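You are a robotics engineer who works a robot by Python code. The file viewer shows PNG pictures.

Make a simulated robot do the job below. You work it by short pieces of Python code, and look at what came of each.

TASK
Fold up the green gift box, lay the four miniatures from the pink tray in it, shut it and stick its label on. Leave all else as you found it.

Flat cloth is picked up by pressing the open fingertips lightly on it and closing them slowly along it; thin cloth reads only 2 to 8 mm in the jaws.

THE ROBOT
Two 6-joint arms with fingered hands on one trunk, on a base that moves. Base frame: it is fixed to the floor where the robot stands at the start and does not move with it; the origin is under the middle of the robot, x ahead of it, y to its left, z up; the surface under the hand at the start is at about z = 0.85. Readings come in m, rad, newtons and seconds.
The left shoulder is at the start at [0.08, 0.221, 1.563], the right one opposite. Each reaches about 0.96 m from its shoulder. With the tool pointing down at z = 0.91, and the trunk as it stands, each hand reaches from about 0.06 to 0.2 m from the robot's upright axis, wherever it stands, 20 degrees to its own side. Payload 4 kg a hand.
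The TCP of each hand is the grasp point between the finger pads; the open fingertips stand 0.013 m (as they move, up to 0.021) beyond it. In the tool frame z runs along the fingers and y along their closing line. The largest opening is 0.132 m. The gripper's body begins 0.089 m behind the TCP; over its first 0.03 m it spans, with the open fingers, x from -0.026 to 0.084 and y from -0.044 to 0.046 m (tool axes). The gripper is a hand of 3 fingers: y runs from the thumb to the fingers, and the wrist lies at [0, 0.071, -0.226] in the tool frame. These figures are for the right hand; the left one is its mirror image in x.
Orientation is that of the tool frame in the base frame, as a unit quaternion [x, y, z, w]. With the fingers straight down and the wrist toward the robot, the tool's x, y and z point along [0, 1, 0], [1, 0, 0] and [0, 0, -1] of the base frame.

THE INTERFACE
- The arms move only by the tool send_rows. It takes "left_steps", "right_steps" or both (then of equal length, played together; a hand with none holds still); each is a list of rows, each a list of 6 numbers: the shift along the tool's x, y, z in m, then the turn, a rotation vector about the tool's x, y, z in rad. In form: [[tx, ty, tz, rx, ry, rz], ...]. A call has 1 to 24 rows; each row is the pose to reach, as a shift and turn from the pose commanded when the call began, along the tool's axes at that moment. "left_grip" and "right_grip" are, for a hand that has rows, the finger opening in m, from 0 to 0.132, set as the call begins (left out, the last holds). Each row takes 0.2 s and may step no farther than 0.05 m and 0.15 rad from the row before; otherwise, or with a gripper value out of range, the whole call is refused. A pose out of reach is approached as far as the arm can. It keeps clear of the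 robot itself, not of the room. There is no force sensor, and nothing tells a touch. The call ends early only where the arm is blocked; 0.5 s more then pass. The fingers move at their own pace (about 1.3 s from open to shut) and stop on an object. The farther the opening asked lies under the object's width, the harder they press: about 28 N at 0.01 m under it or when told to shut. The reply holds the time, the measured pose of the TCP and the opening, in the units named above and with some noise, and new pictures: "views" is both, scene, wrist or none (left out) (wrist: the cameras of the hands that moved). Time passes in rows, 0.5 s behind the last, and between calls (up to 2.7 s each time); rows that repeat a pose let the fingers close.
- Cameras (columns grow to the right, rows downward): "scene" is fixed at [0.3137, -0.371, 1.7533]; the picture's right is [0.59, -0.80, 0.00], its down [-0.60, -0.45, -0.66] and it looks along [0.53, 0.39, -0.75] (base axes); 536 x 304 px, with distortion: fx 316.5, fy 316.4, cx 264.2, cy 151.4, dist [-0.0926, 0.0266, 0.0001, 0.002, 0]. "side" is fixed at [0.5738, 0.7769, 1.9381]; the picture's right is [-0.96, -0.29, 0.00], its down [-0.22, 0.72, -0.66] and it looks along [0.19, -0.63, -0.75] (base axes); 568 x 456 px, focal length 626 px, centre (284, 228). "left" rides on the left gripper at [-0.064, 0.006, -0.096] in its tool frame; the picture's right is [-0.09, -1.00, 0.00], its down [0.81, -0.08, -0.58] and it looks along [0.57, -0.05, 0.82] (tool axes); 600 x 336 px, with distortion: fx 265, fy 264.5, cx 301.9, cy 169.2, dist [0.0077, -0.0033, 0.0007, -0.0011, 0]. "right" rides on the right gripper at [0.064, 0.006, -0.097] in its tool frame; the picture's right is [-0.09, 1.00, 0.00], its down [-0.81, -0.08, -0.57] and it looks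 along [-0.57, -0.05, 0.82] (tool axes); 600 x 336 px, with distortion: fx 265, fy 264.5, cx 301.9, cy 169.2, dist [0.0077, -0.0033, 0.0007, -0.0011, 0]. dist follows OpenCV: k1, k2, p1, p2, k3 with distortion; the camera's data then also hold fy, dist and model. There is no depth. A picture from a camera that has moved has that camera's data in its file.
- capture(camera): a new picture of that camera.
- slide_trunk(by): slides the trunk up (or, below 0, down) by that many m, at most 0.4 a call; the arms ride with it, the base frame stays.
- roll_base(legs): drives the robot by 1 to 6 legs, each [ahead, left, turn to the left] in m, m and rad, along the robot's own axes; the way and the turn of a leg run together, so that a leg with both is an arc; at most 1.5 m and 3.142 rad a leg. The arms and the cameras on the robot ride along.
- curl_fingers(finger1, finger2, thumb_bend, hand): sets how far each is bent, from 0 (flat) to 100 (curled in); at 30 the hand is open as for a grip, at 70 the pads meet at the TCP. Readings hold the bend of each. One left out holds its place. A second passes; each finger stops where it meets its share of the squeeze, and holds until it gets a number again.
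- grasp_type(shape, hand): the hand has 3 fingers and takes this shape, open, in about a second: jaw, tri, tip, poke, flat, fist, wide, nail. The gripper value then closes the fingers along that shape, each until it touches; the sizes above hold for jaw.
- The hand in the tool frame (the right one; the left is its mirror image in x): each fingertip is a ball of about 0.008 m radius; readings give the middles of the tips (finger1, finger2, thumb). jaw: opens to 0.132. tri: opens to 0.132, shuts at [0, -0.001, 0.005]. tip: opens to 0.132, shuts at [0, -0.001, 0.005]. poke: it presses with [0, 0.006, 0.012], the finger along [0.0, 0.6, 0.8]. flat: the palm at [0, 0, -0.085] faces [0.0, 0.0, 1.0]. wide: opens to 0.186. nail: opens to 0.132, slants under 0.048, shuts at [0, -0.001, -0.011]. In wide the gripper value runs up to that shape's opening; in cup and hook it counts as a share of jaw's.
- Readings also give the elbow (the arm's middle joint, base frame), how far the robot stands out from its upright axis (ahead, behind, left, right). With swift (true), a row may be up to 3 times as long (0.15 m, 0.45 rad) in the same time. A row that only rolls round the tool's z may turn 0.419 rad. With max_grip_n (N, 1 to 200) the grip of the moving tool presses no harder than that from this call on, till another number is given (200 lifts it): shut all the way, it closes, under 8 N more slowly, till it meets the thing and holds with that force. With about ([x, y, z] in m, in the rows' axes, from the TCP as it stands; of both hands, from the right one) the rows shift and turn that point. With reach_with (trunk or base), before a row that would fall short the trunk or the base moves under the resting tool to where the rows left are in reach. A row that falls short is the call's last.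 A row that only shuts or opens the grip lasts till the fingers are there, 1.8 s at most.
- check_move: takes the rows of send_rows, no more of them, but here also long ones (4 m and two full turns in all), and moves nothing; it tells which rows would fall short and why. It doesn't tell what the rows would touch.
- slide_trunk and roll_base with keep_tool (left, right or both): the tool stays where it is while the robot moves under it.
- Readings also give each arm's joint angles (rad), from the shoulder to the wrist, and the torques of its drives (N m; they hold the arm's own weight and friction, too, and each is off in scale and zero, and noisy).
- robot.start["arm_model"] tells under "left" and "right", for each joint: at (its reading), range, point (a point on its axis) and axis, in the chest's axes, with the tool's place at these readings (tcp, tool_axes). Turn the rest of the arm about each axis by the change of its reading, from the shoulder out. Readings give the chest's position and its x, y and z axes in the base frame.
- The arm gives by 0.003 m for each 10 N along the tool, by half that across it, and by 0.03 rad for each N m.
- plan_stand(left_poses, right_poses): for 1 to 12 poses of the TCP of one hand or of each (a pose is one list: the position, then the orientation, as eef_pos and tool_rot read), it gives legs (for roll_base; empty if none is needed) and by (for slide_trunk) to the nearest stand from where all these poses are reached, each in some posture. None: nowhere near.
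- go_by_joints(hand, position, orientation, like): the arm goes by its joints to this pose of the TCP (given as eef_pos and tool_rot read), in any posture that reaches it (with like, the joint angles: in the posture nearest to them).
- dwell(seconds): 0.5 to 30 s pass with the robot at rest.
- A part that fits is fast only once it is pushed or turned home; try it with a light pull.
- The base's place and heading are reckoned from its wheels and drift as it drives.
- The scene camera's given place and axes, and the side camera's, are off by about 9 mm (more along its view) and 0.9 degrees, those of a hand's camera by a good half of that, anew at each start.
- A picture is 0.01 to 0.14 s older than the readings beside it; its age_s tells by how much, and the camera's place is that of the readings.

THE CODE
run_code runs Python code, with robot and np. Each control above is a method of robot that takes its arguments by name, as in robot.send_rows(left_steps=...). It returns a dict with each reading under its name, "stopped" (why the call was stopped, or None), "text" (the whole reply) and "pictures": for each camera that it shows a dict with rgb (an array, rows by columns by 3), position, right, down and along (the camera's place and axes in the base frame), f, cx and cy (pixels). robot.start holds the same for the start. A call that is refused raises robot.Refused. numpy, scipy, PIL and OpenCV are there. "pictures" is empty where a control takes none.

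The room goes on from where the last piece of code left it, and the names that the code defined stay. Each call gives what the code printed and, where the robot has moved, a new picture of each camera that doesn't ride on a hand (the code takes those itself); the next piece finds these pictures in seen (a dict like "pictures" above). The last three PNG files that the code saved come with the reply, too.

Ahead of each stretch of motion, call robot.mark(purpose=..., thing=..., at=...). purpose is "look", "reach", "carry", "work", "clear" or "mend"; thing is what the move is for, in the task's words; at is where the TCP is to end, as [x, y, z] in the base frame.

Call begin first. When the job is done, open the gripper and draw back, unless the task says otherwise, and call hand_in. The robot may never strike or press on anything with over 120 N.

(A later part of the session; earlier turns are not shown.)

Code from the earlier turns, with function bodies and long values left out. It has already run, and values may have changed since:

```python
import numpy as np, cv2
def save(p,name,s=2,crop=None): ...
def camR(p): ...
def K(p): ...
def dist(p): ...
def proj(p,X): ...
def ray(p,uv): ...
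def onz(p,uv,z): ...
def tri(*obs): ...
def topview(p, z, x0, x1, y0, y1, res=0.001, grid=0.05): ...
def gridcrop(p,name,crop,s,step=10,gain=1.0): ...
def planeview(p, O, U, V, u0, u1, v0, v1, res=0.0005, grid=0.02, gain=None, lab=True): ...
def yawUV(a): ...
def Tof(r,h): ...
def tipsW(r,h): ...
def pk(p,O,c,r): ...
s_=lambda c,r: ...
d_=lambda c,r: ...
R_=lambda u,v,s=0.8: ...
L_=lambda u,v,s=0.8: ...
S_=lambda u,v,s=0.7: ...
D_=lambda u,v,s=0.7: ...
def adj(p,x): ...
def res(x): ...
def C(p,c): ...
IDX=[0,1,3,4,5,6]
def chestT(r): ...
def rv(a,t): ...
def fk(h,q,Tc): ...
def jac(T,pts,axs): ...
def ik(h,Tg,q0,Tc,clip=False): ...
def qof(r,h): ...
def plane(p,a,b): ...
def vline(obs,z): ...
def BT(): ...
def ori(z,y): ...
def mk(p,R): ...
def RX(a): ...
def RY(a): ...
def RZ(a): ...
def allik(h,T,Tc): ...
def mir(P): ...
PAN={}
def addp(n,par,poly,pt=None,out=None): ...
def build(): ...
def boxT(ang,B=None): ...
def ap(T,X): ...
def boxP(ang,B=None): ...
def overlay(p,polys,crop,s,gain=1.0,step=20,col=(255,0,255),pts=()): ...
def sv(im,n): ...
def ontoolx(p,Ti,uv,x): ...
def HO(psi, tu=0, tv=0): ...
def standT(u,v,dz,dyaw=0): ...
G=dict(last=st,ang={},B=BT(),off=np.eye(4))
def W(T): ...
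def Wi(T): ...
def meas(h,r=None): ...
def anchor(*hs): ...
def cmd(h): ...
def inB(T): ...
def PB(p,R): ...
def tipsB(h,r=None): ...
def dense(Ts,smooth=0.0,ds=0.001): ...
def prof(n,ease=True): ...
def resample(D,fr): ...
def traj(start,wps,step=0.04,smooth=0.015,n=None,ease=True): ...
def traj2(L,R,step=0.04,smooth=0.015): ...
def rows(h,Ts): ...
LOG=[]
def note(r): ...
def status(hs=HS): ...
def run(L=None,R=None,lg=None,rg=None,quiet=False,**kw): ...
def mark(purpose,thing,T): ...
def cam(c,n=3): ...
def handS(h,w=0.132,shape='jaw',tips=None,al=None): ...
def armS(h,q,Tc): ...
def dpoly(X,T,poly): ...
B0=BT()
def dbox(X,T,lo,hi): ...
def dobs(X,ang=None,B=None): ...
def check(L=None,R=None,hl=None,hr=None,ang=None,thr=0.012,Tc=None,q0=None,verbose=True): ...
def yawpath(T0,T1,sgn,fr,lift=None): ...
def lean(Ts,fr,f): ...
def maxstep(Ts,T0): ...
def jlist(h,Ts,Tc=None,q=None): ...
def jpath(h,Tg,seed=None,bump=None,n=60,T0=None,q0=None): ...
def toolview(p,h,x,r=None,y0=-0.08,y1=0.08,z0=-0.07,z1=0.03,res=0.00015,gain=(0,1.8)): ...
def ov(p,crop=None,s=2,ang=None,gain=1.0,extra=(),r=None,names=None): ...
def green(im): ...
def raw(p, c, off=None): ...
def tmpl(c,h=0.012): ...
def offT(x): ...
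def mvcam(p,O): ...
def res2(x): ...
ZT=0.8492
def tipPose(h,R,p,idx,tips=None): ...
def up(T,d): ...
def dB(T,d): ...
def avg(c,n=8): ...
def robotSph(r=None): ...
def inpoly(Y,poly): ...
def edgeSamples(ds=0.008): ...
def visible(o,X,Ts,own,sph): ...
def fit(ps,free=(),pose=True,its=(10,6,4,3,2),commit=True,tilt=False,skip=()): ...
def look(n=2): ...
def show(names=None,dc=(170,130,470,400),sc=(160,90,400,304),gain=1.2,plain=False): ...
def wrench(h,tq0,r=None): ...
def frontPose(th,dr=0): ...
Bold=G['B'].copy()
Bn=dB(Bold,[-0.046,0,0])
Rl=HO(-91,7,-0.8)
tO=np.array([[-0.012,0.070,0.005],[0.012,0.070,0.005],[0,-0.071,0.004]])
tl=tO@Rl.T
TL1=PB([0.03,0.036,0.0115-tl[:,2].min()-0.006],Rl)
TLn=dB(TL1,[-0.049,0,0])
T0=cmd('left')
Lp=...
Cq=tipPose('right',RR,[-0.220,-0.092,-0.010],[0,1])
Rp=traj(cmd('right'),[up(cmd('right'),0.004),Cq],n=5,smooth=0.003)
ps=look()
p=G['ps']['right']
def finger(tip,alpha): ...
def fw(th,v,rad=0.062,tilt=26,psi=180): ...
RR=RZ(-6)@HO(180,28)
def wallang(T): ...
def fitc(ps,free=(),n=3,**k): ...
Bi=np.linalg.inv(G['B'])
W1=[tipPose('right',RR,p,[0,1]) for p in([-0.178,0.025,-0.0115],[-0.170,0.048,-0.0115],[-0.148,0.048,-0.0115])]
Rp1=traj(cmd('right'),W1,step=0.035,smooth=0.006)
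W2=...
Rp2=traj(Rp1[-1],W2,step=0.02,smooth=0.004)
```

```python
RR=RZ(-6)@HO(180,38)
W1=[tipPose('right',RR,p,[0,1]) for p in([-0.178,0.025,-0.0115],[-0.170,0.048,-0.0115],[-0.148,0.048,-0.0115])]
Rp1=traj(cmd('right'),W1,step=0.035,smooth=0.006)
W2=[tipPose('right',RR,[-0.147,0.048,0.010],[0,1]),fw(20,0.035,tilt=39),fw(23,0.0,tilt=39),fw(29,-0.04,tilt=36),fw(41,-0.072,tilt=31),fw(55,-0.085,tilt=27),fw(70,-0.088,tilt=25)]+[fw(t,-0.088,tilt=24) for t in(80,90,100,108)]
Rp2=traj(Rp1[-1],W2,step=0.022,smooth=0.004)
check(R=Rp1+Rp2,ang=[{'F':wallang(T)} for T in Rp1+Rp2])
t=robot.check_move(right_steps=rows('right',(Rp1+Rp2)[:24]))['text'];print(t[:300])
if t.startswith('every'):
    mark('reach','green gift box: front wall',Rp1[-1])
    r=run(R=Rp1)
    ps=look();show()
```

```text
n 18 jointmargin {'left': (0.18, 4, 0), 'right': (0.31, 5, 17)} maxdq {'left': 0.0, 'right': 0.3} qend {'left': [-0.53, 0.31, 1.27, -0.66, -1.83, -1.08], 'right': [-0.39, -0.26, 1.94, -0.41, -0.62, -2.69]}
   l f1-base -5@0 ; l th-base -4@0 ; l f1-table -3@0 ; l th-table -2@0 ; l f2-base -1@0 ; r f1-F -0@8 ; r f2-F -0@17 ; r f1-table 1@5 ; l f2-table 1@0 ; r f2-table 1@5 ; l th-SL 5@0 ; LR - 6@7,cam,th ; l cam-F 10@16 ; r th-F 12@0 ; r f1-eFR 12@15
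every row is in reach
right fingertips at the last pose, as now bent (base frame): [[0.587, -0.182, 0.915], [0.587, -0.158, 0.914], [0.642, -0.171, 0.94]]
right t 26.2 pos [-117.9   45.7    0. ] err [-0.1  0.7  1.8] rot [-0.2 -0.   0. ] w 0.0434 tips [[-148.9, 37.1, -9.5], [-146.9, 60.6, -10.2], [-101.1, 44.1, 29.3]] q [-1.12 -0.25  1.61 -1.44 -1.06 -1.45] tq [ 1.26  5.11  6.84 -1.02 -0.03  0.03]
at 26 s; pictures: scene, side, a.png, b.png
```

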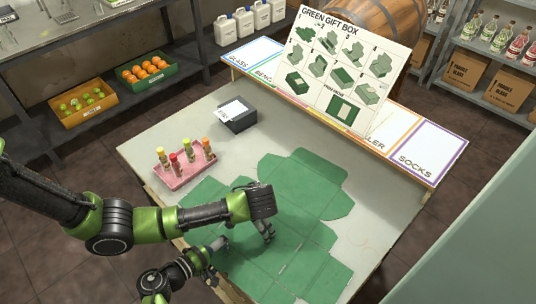

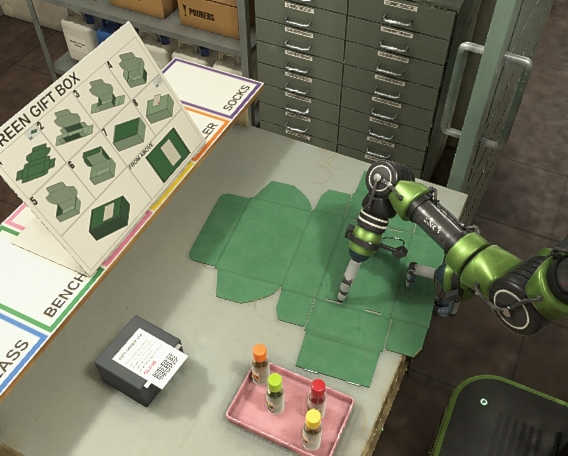

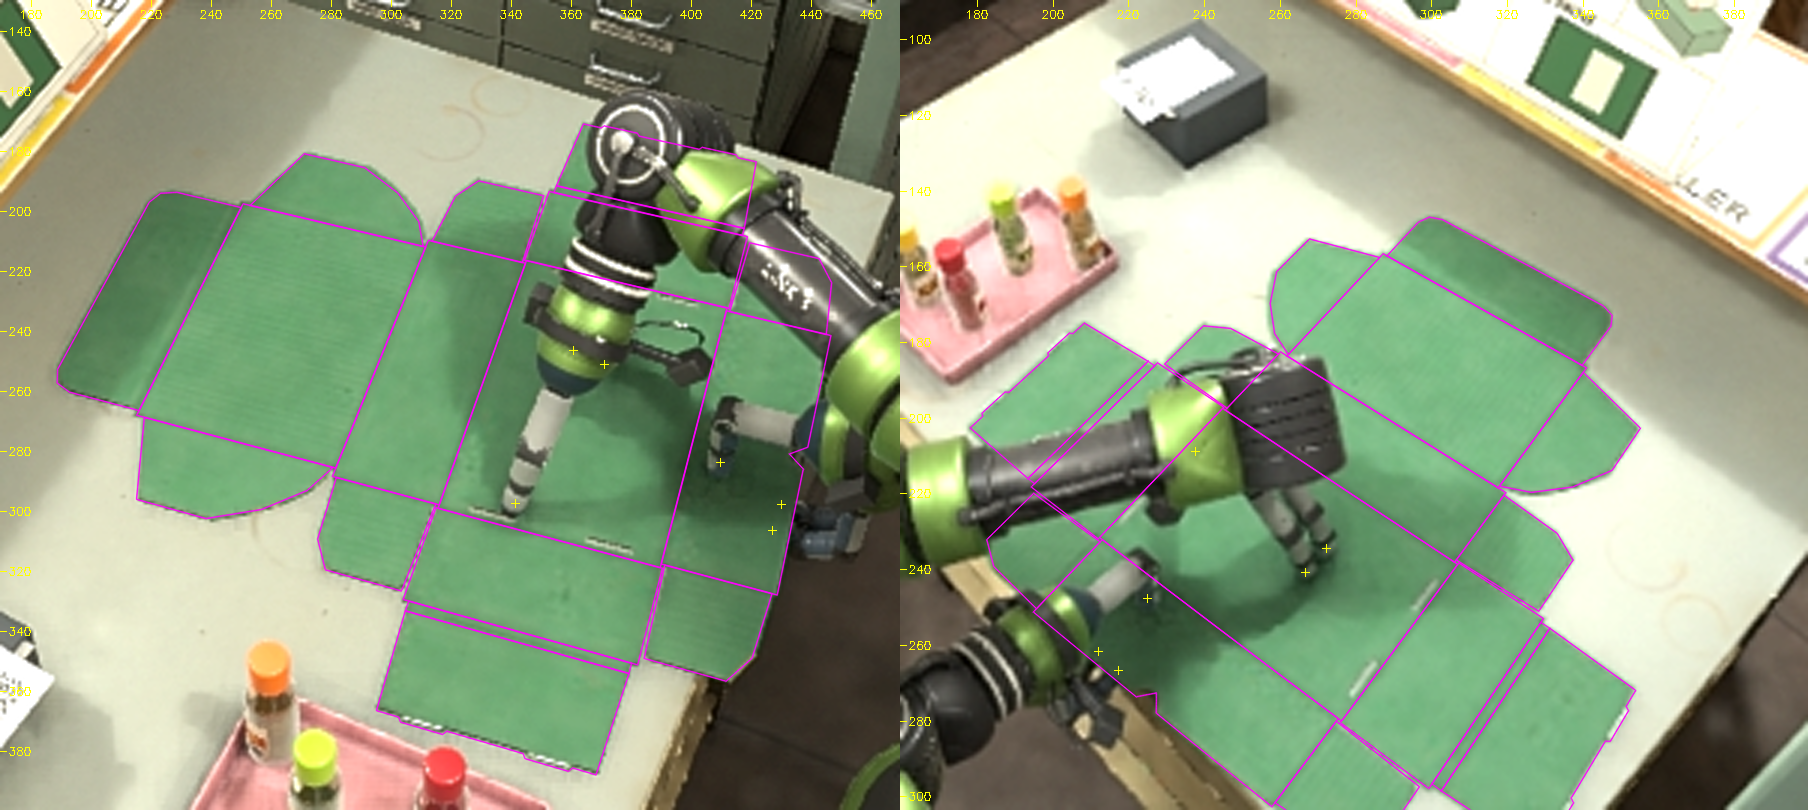

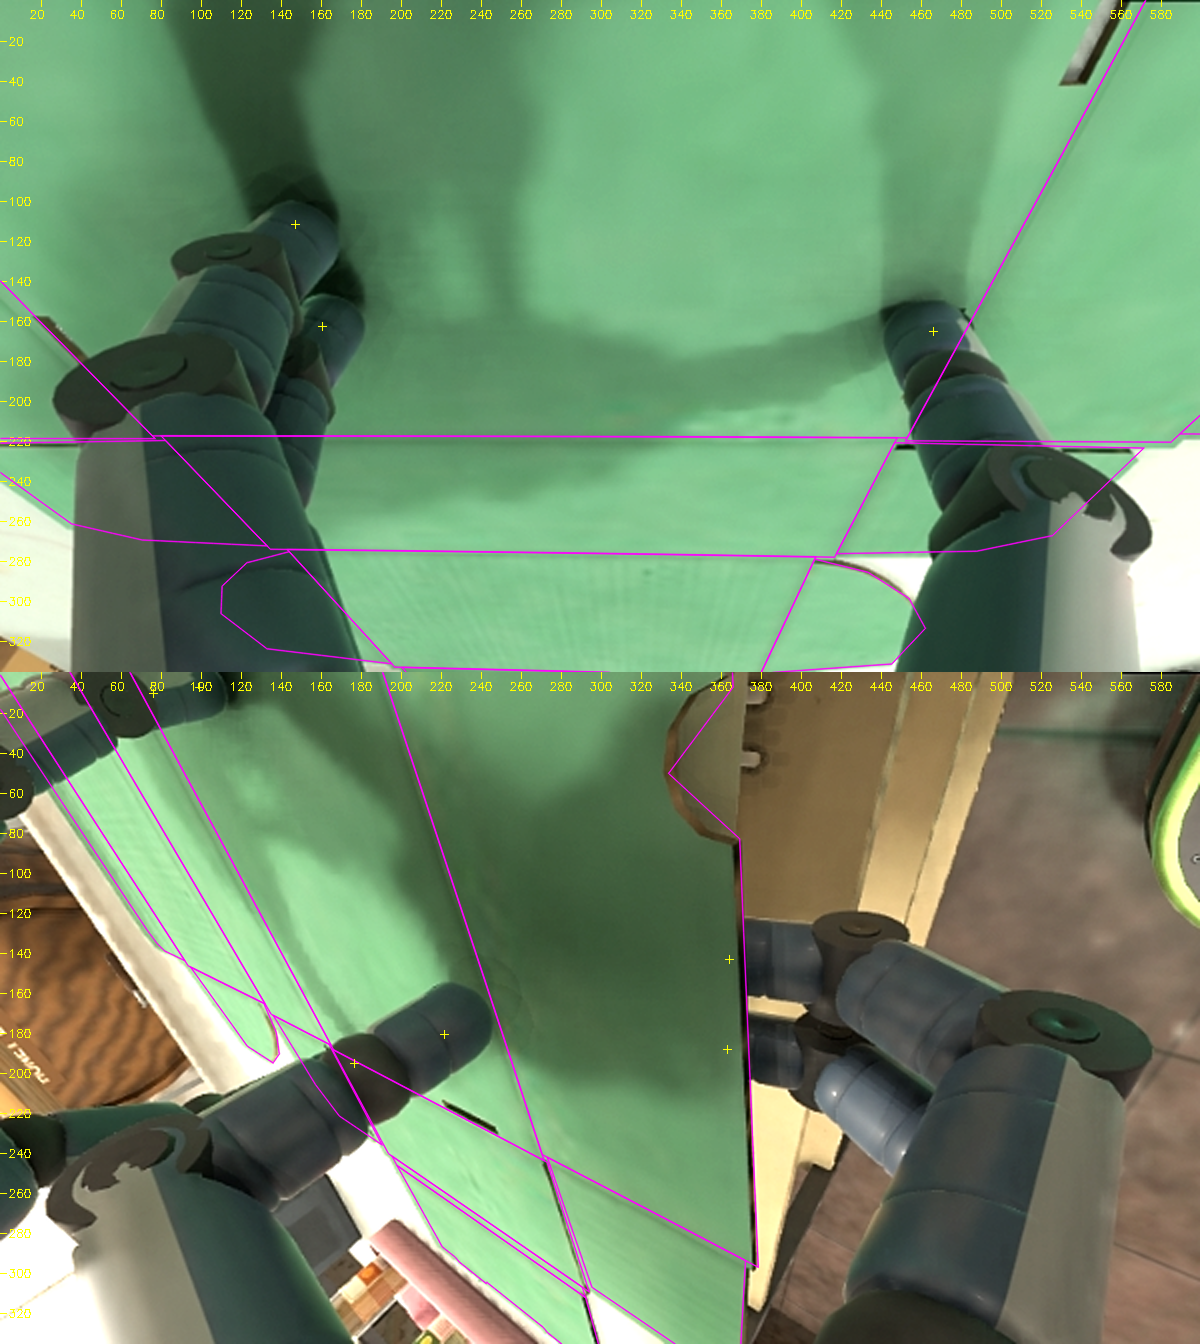

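```python
Rp=[tipPose('right',RR,[-0.148,0.048,-0.002],[0,1]),tipPose('right',RR,[-0.147,0.048,0.0085],[0,1])]
Rp+=traj(Rp[-1],W2[1:],step=0.02,smooth=0.004)
mark('work','green gift box: front wall',Rp[-1])
r=run(R=Rp);print(r['right_fingertips'])
G['ang']['F']=106
ps=look();fitc(ps,['F'],2);show()
```

```text
right t 29.9 pos [-38.  -87.4  68.3] err [-1.9  0.4  3.4] rot [-0.1  0.1  0.2] w 0.0436 tips [[-69.3, -99.2, 66.4], [-70.8, -75.5, 66.0], [-14.5, -87.2, 92.6]] q [-0.4  -0.28  1.97 -0.41 -0.63 -2.69] tq [ 1.78  6.45  7.61 -0.6   1.19 -0.28]
[[0.0117, 0.0294, -0.0109], [-0.012, 0.0308, -0.0112], [-0.0001, -0.0314, -0.0127]]
fit: shift [-22.2  -7.2   0. ] rot [ 0.    0.   11.39] {'F': (97.4, 55)} med 0.65 303
fit: shift [-13.5 -10.2   0. ] rot [ 0.    0.   15.04] {'F': (88.7, 76)} med 0.36 567
at 30 s; pictures: scene, side, a.png, b.png
```

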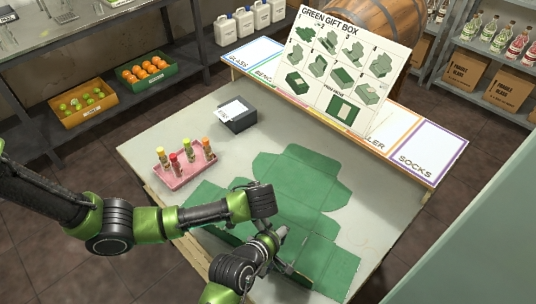

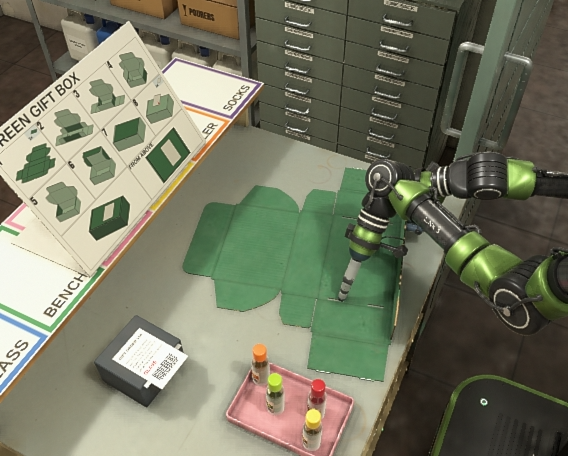

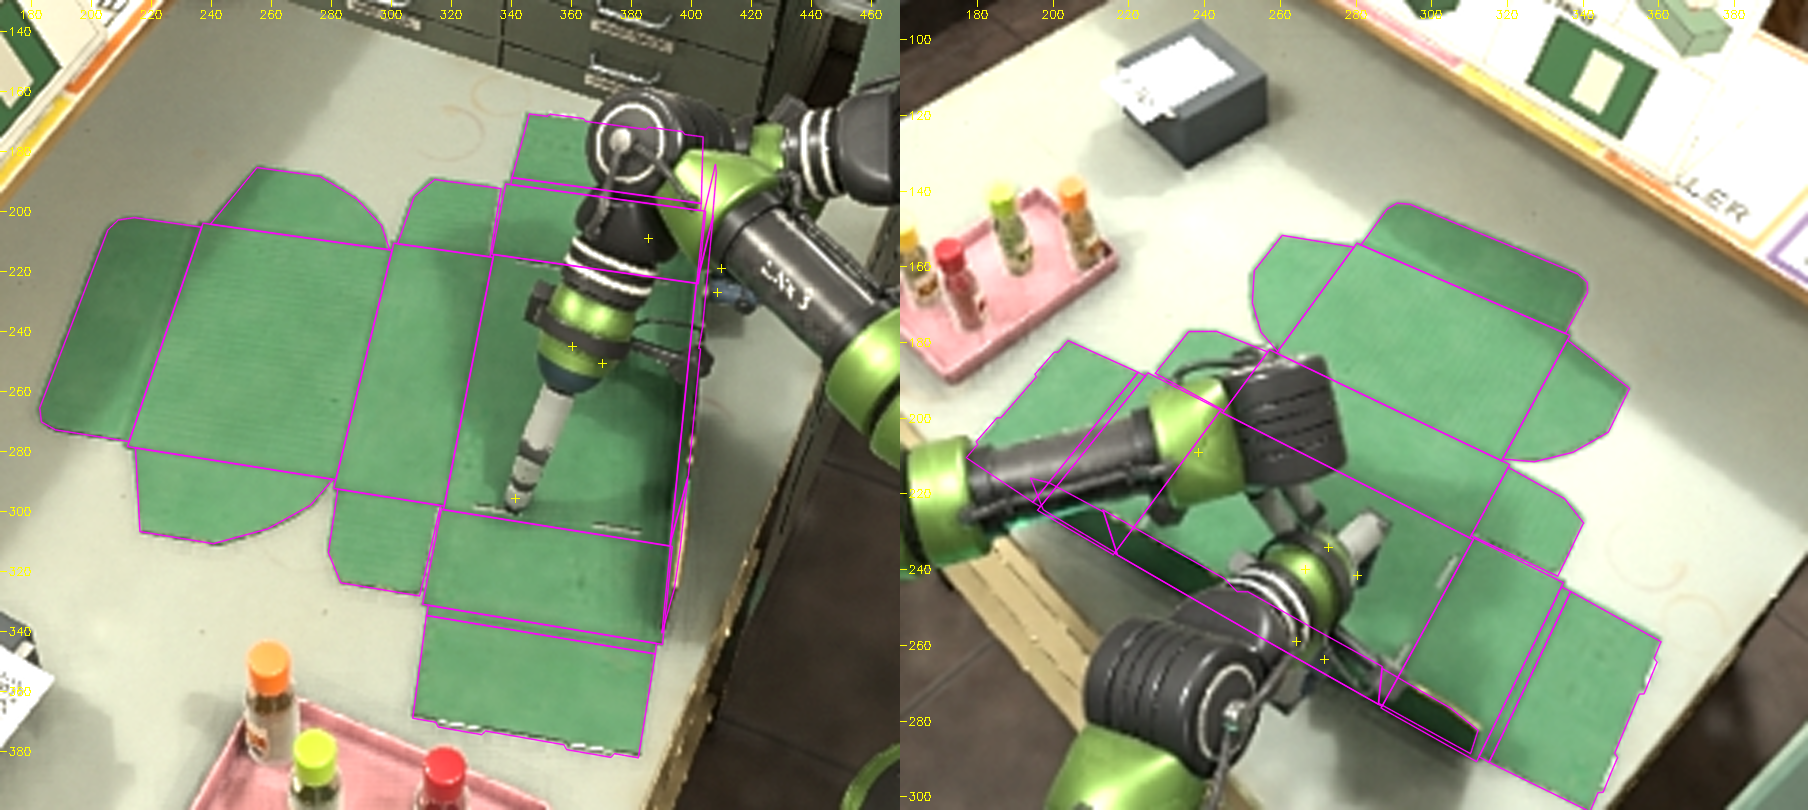

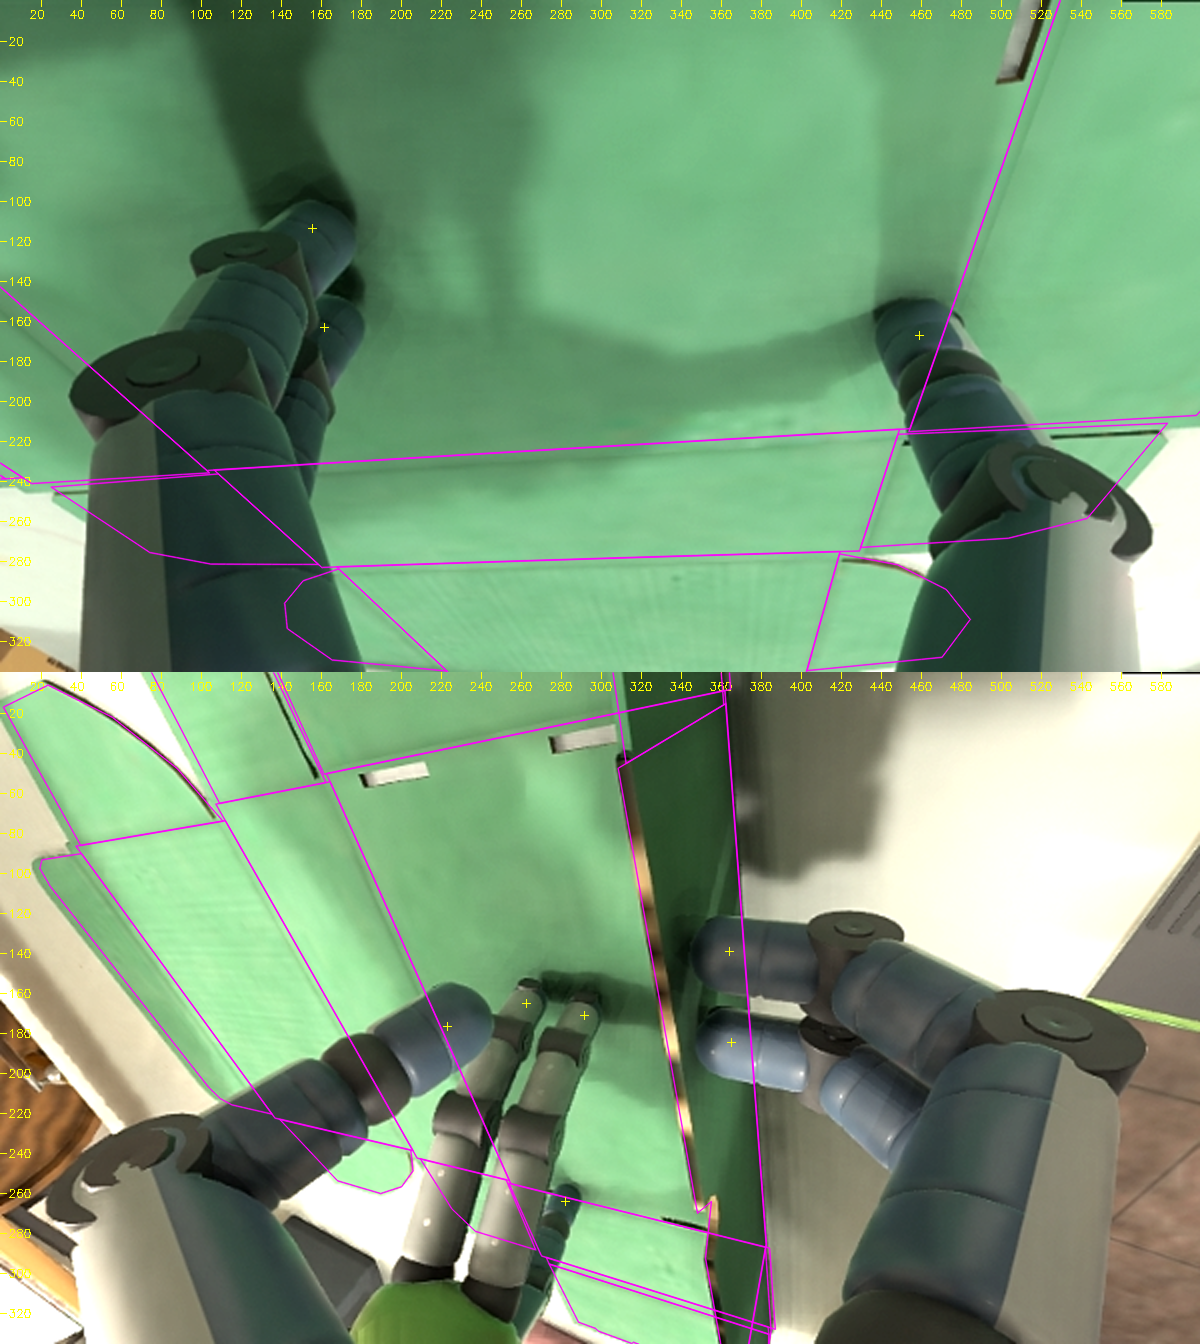

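```python
fitc(ps,['F'],1);status()
T0=cmd('left');c=T0[:3,3]
TLn=up(mk(c,G['B'][:3,:3]@RX(1.2)@G['B'][:3,:3].T@T0[:3,:3]),-0.0035)
print(ap(inB(TLn),G['last']['left_fingertips']))
vv=-0.085
Wp=[fw(t,vv,tilt=24,psi=177+ (t-95)/10) for t in(98,106,114,123)]
Rp=[cmd('right')]+traj(cmd('right'),Wp,step=0.014,smooth=0.003)
Rb=traj(Rp[-1],[fw(t,vv,tilt=24) for t in(110,95,80,72)],step=0.025,smooth=0.003)
check([TLn],Rp,ang=[{'F':wallang(T)} for T in Rp])
```

```text
fit: shift [-12.9 -10.5   0. ] rot [ 0.    0.   15.18] {'F': (86.7, 76)} med 0.33 579
left t 29.9 pos [11.4 43.4 16.9] err [ 1.5 -2.8  5.8] rot [-0.8 -0.1  0.2] w 0.1233 tips [[-16.6, -20.3, 11.1], [6.2, -27.8, 15.9], [29.5, 110.9, 11.3]] q [-0.53  0.3   1.31 -0.65 -1.84 -1.09] tq [ 1.59  4.3   1.55 -0.34 -1.22 -0.4 ]
right t 29.9 pos [-59.4 -71.5  68.3] err [-1.8  0.7  3.4] rot [-0.1  0.1  0.2] w 0.0436 tips [[-91.9, -79.3, 66.4], [-90.4, -55.6, 66.0], [-36.0, -74.2, 92.6]] q [-0.4  -0.28  1.97 -0.41 -0.63 -2.69] tq [ 1.78  6.45  7.61 -0.6   1.19 -0.28]
[[-0.0184 -0.0172 -0.0004]
 [ 0.0045 -0.025   0.0041]
 [ 0.0282  0.1137  0.0044]]
n 6 jointmargin {'left': (0.18, 4, 0), 'right': (-0.11, 5, 5)} maxdq {'left': 0.0, 'right': 0.16} qend {'left': [-0.54, 0.32, 1.24, -0.67, -1.83, -1.07], 'right': [-0.27, -0.17, 1.85, -0.03, -0.56, -3.11]}
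   l f1-table -8@0 ; l f1-base -8@0 ; LR - -7@5,wrist,body ; l f2-base -6@0 ; l th-base -6@0 ; l f2-table -4@0 ; l th-table -4@0 ; r f2-F -1@0 ; r f1-F -0@5 ; l th-SL -0@0 ; l f1-F 5@5 ; l cam-F 6@2
at 30 s; pictures: none, as the robot has not moved
```

```python
def fw2(th,v,R,rad=0.062,idx=[1]):
    a=np.radians(th);p=np.array([-0.0785,v,0.001])+rad*np.array([-np.cos(a),0,np.sin(a)])+0.009*np.array([-np.sin(a),0,-np.cos(a)])
    return tipPose('right',R,p,idx)
Rc=inB(cmd('right'))[:3,:3]
Wp=[fw2(t,v,RX(k*6)@RY(-k*8)@Rc) for t,v,k in((96,-0.06,0.3),(105,-0.065,0.6),(114,-0.07,0.9),(124,-0.072,1))]
Rp=[cmd('right')]+traj(cmd('right'),Wp,step=0.014,smooth=0.003)
Rb=traj(Rp[-1],[fw2(t,-0.068,RX(4)@RY(-6)@Rc) for t in(110,95,80,70)],step=0.025,smooth=0.003)
check([TLn],Rp,ang=[{'F':wallang(T)} for T in Rp])
t=robot.check_move(right_steps=rows('right',Rp+Rb))['text'];print(t[:300])
```

```text
n 7 jointmargin {'left': (0.18, 4, 0), 'right': (0.25, 5, 6)} maxdq {'left': 0.0, 'right': 0.05} qend {'left': [-0.54, 0.32, 1.24, -0.67, -1.83, -1.07], 'right': [-0.27, -0.23, 1.84, -0.25, -0.38, -2.75]}
   l f1-table -8@0 ; l f1-base -8@0 ; l f2-base -6@0 ; l th-base -6@0 ; l f2-table -4@0 ; l th-table -4@0 ; r f2-F -1@1 ; l th-SL -0@0 ; r f1-F 0@6 ; LR - 2@0,wrist,body ; l f1-F 4@6 ; l cam-F 6@2
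every row is in reach
right fingertips at the last pose, as now bent (base frame): [[0.568, -0.196, 0.906], [0.568, -0.172, 0.908], [0.621, -0.188, 0.938]]
at 30 s; pictures: scene, side
```

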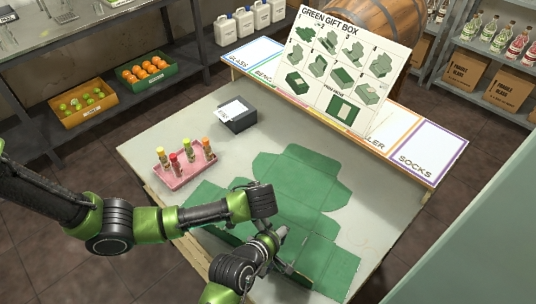

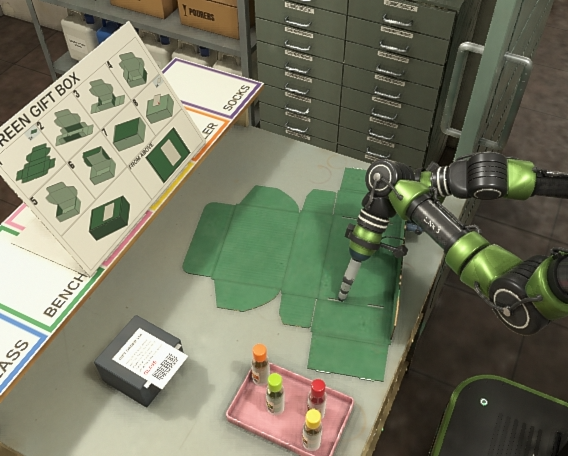

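```python
mark('work','green gift box: front wall',Rp[-1])
r=run([TLn],Rp)
G['ang']['F']=120
ps=look();fitc(ps,['F'],2);show()
```

```text
left t 32.0 pos [10.4 41.8 16.1] err [ 0.5 -4.3  8.5] rot [-1.5  0.2 -0. ] w 0.1229 tips [[-18.3, -23.0, 10.3], [5.0, -29.3, 14.5], [28.7, 109.3, 11.1]] q [-0.53  0.31  1.3  -0.65 -1.84 -1.09] tq [ 1.21  2.44 -0.37 -0.21 -0.97 -0.35]
right t 32.0 pos [-23.1 -88.8  67.5] err [-2.2 -0.3  5.2] rot [-0.  -0.1  0. ] w 0.0426 tips [[-54.8, -96.5, 59.1], [-51.9, -72.9, 64.0], [-3.4, -94.5, 94.5]] q [-0.28 -0.24  1.87 -0.26 -0.39 -2.74] tq [ 0.36  6.67  7.26 -0.31  1.08 -0.01]
fit: shift [-12.8 -10.7   0. ] rot [ 0.    0.   15.21] {'F': (123.1, 90)} med 0.34 629
fit: shift [-12.7 -10.7   0. ] rot [ 0.    0.   15.22] {'F': (123.0, 89)} med 0.31 623
at 32 s; pictures: scene, side, a.png, b.png
```

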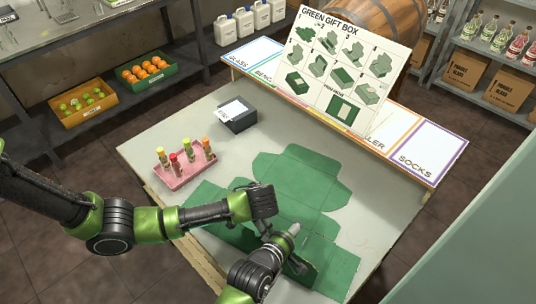

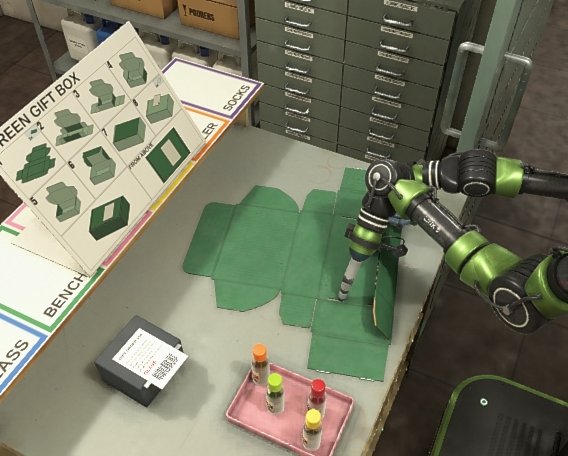

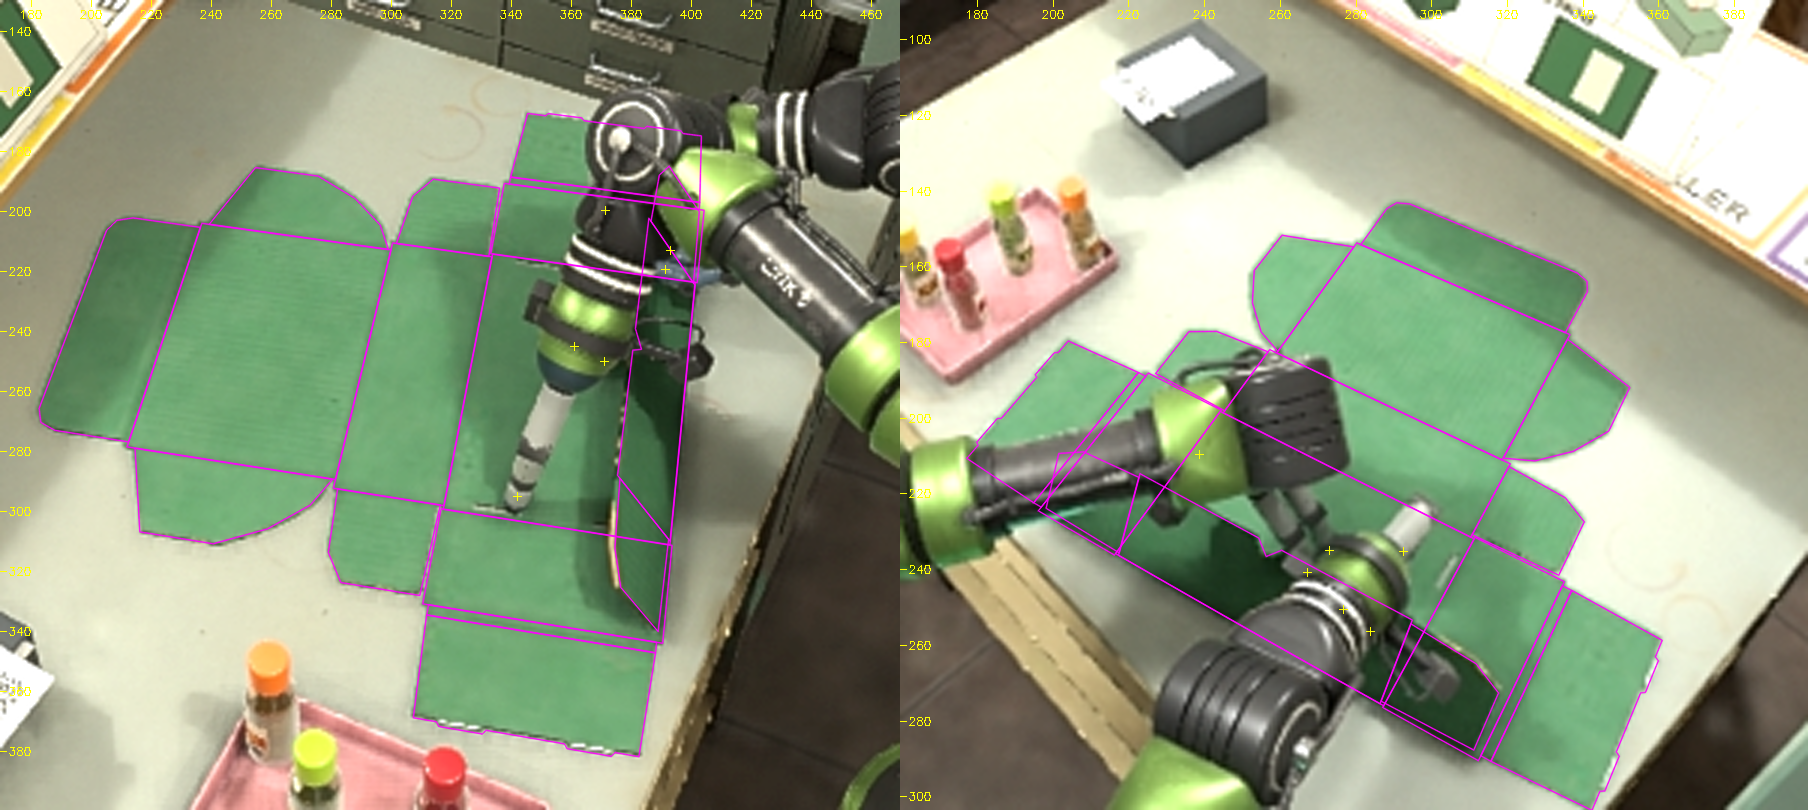

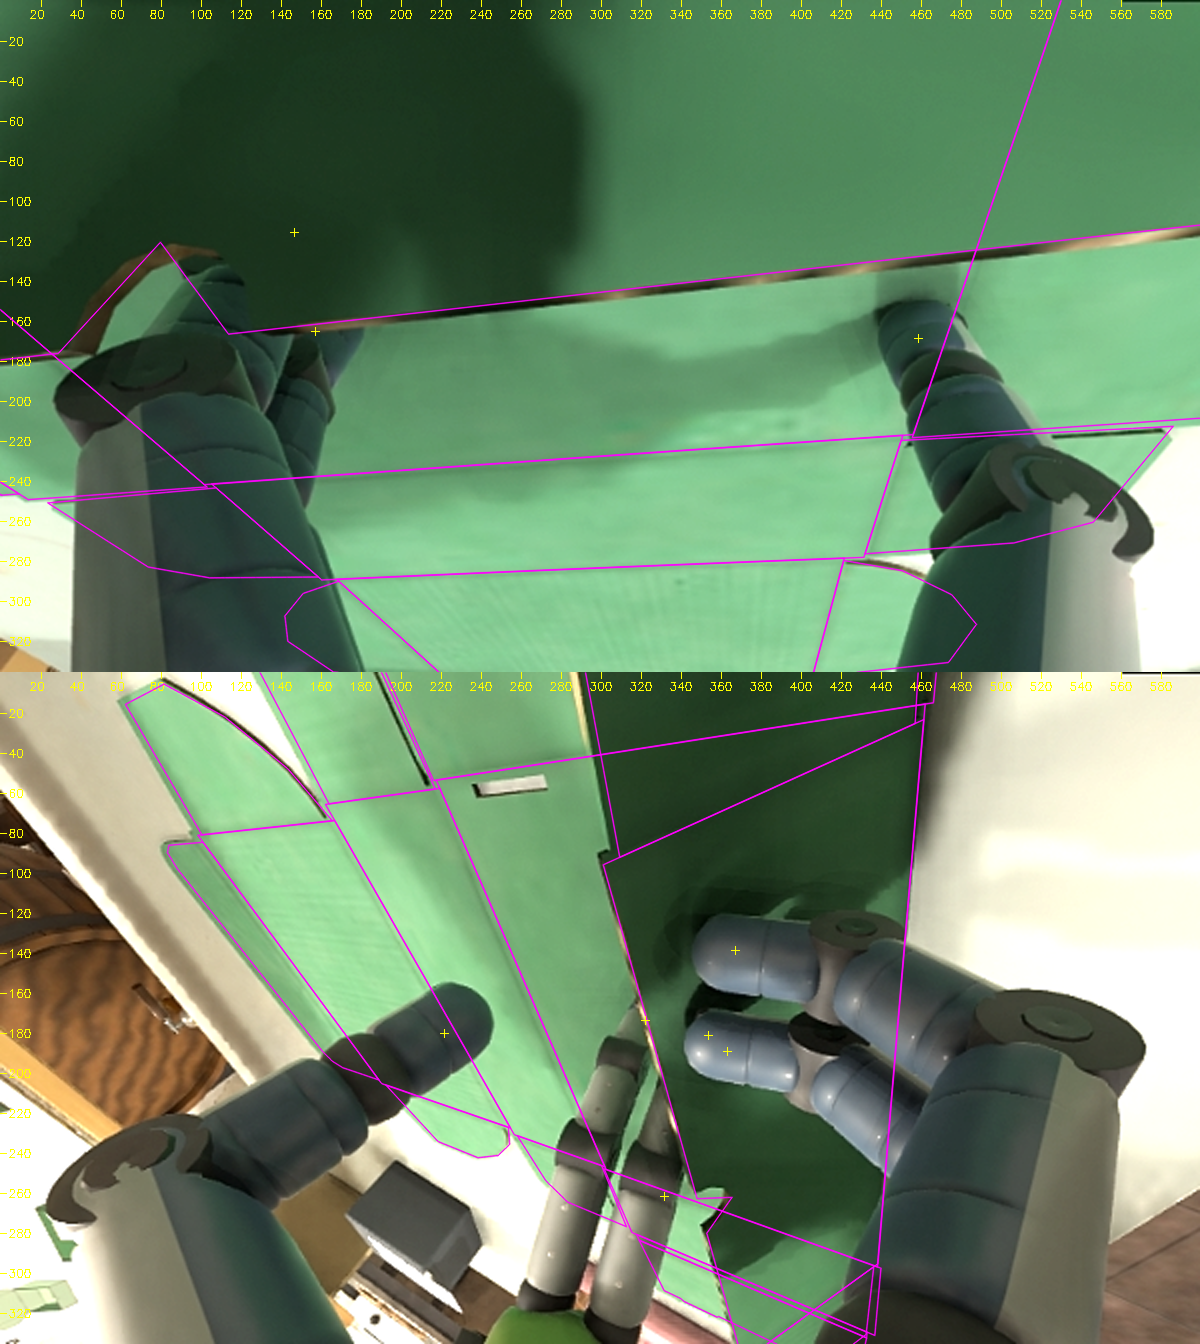

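```python
Rb=traj(cmd('right'),[fw2(t,-0.068,RX(4)@RY(-6)@Rc) for t in(110,95,80,72)],step=0.025,smooth=0.003)
mark('clear','green gift box: front wall',Rb[-1])
r=run(R=Rb)
G['ang']['F']=88
ps=look();fitc(ps,['F'],3);show()
```

```text
right t 33.3 pos [-76.2 -83.7  61.7] err [ 1.  -0.   1.5] rot [ 0.4 -0.2 -0. ] w 0.0427 tips [[-108.1, -91.8, 54.6], [-105.0, -67.3, 58.0], [-55.7, -88.6, 88.2]] q [-0.32 -0.38  1.98 -0.37 -0.42 -2.65] tq [ 0.64  1.95  7.84 -0.06  0.75 -0.14]
fit: shift [-12.4 -10.3   0. ] rot [ 0.    0.   15.22] {'F': (84.5, 69)} med 0.34 580
fit: shift [-12.4 -10.3   0. ] rot [ 0.    0.   15.22] {'F': (84.2, 69)} med 0.34 585
fit: shift [-12.4 -10.4   0. ] rot [ 0.    0.   15.23] {'F': (83.2, 68)} med 0.35 583
at 33 s; pictures: scene, side, a.png, b.png
```

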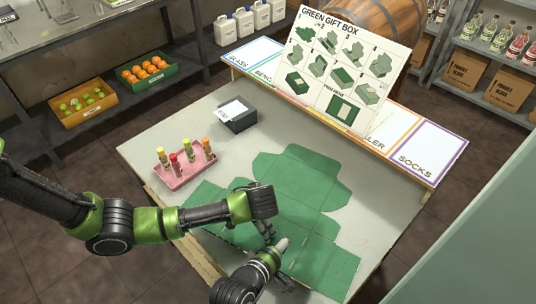

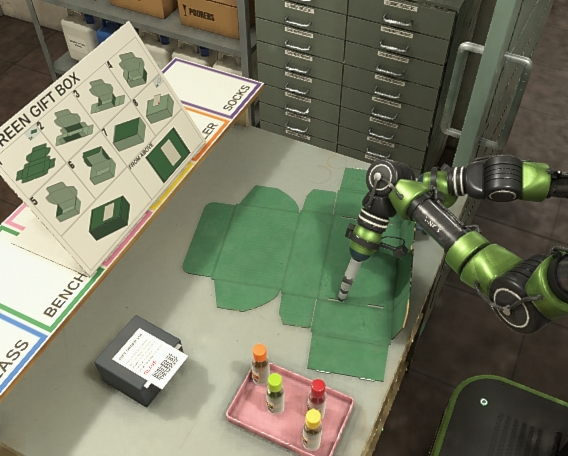

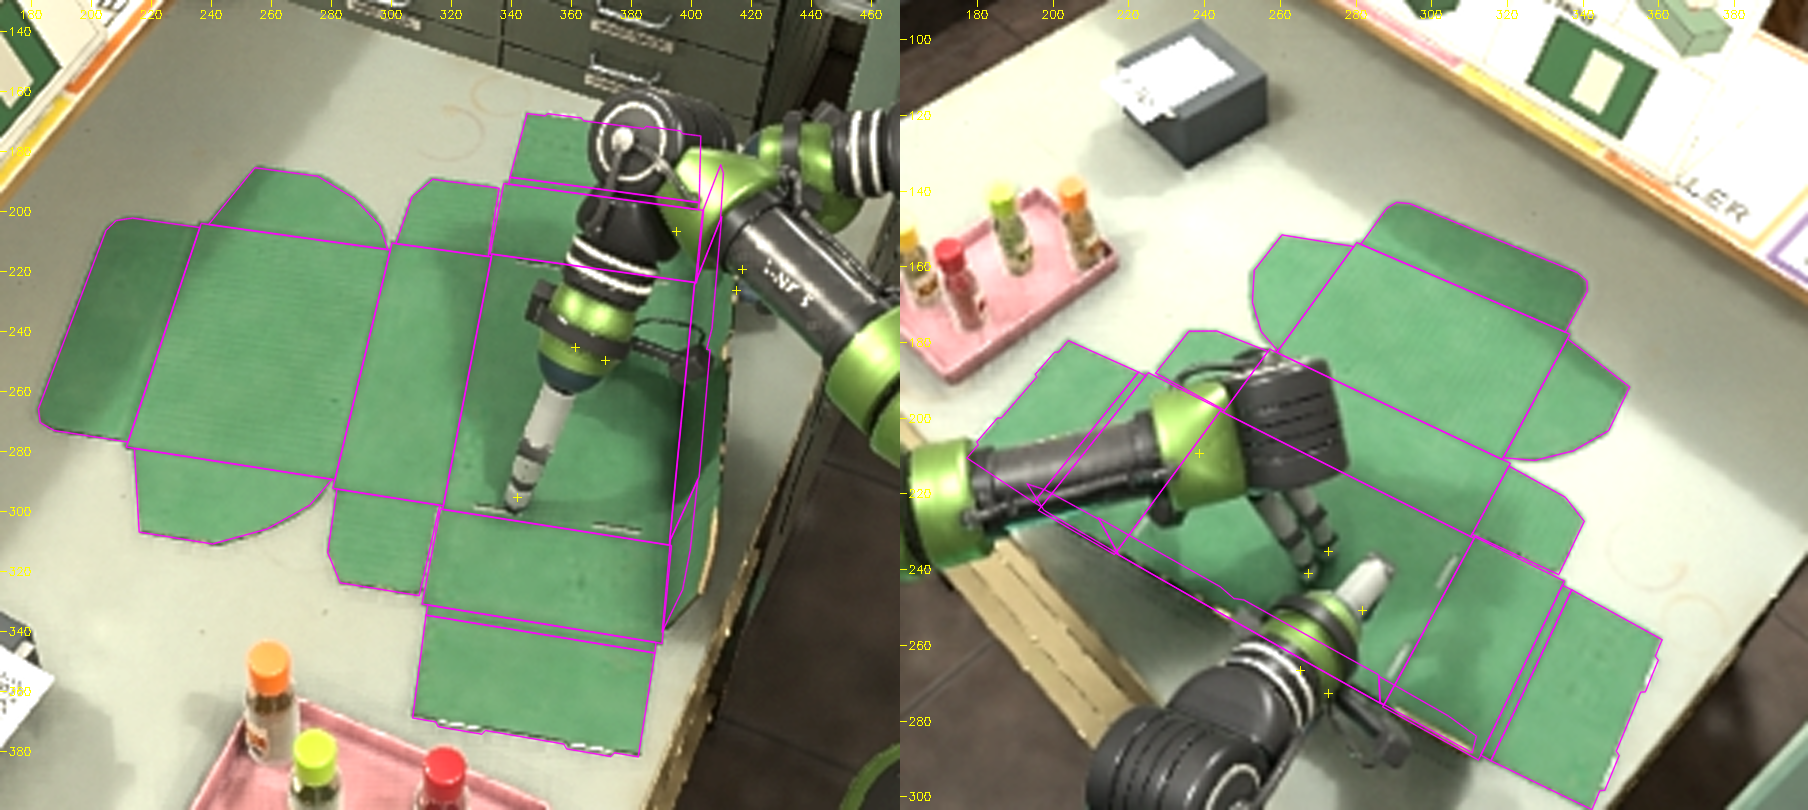

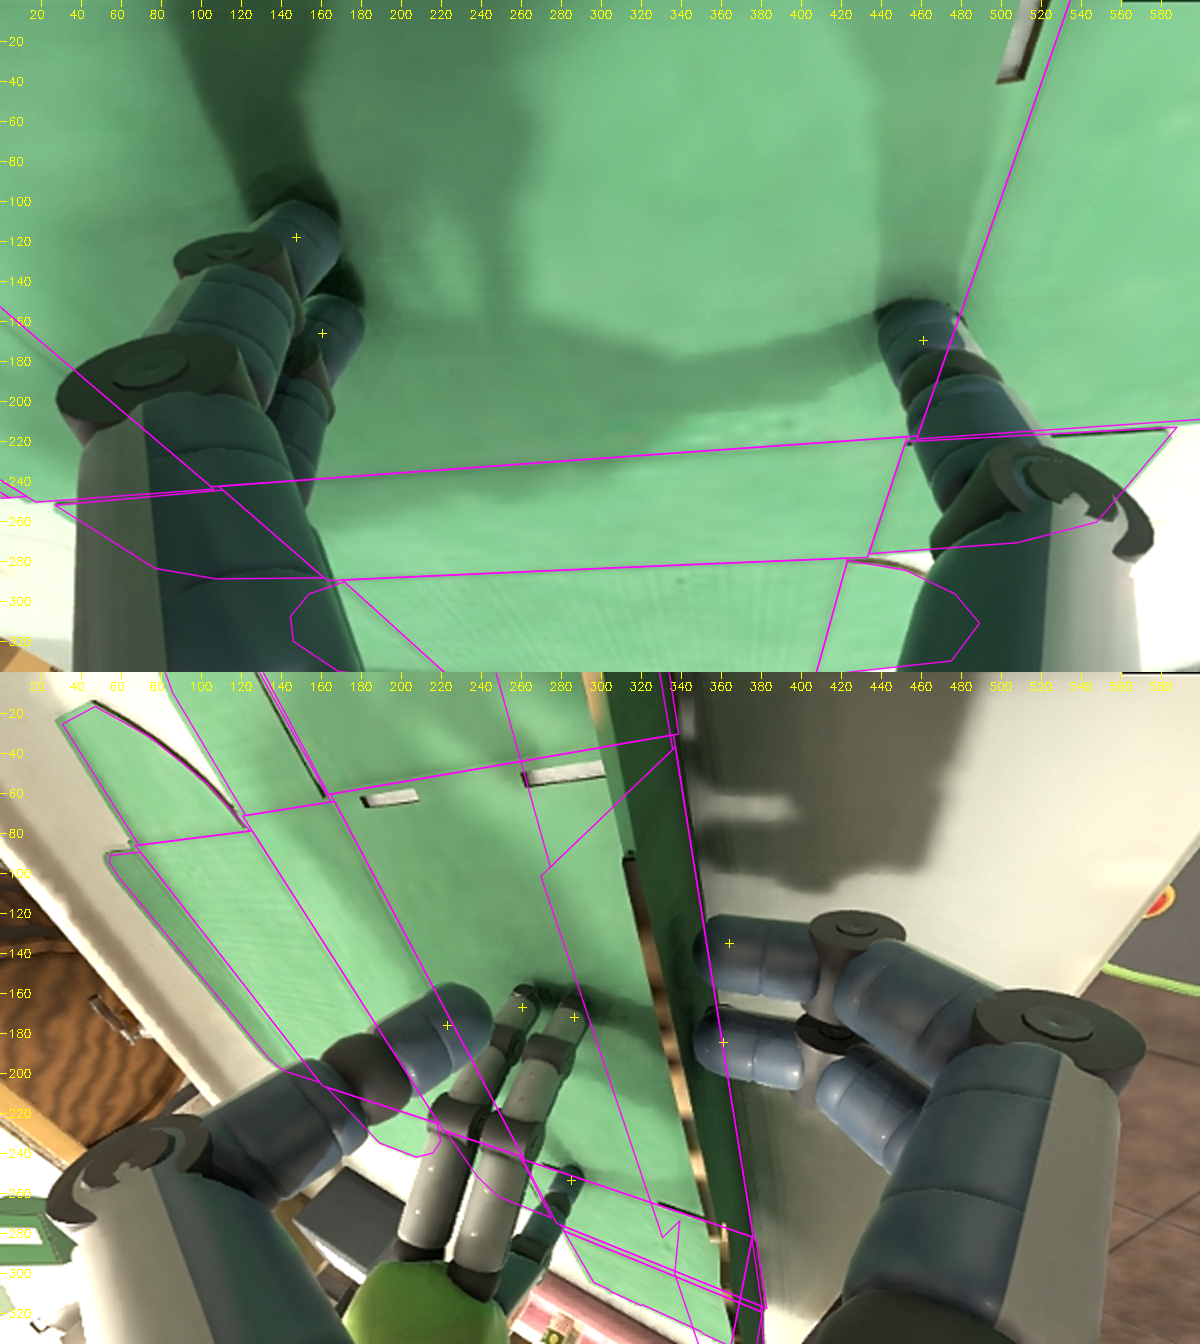

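```python
G['ang']['F']=71
fitc(ps,['F'],2)
sv(gridcrop(G['ps']['right'],None,(290,90,430,230),8,10,2.2),'r.png')
print(G['last']['right_fingertips'])
for r in LOG[-9:]: print(r['time'],r['right_fingertips'][:2],np.array(r['right_joint torques'])[IDX])
```

```text
fit: shift [-12.4 -10.2   0. ] rot [ 0.   0.  15.2] {'F': (71.1, 97)} med 0.35 627
fit: shift [-12.4 -10.2   0. ] rot [ 0.    0.   15.19] {'F': (71.1, 97)} med 0.36 623
[[0.0125, 0.0296, -0.0099], [-0.0124, 0.029, -0.0109], [-0.0001, -0.0314, -0.0127]]
14.6 [[0.0128, 0.0333, -0.0106], [-0.0117, 0.0333, -0.0102]] [ 1.47  6.06  4.12 -0.88  1.42  0.01]
16.1 [[0.0118, 0.0288, -0.0102], [-0.0113, 0.029, -0.0101]] [ 0.18  8.98  8.38 -0.66  1.62  0.3 ]
18.4 [[0.0122, 0.0297, -0.0113], [-0.0119, 0.0301, -0.0107]] [-0.11  3.61  7.16 -0.43  0.61  0.01]
21.4 [[0.0122, 0.0297, -0.0113], [-0.0119, 0.0301, -0.0107]] [-0.27  1.15  6.26 -0.68  0.27  0.01]
24.5 [[0.0122, 0.0297, -0.0113], [-0.0119, 0.0301, -0.0107]] [ 1.03 -0.97  6.47 -0.61  0.1   0.  ]
26.2 [[0.0117, 0.0294, -0.0109], [-0.0119, 0.0301, -0.0107]] [ 1.26  5.11  6.84 -1.02 -0.03  0.03]
29.9 [[0.0117, 0.0294, -0.0109], [-0.012, 0.0308, -0.0112]] [ 1.78  6.45  7.61 -0.6   1.19 -0.28]
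32.0 [[0.0125, 0.0296, -0.0099], [-0.0117, 0.0287, -0.0116]] [ 0.36  6.67  7.26 -0.31  1.08 -0.01]
33.3 [[0.0125, 0.0296, -0.0099], [-0.0124, 0.029, -0.0109]] [ 0.64  1.95  7.84 -0.06  0.75 -0.14]
at 33 s; pictures: r.png
```

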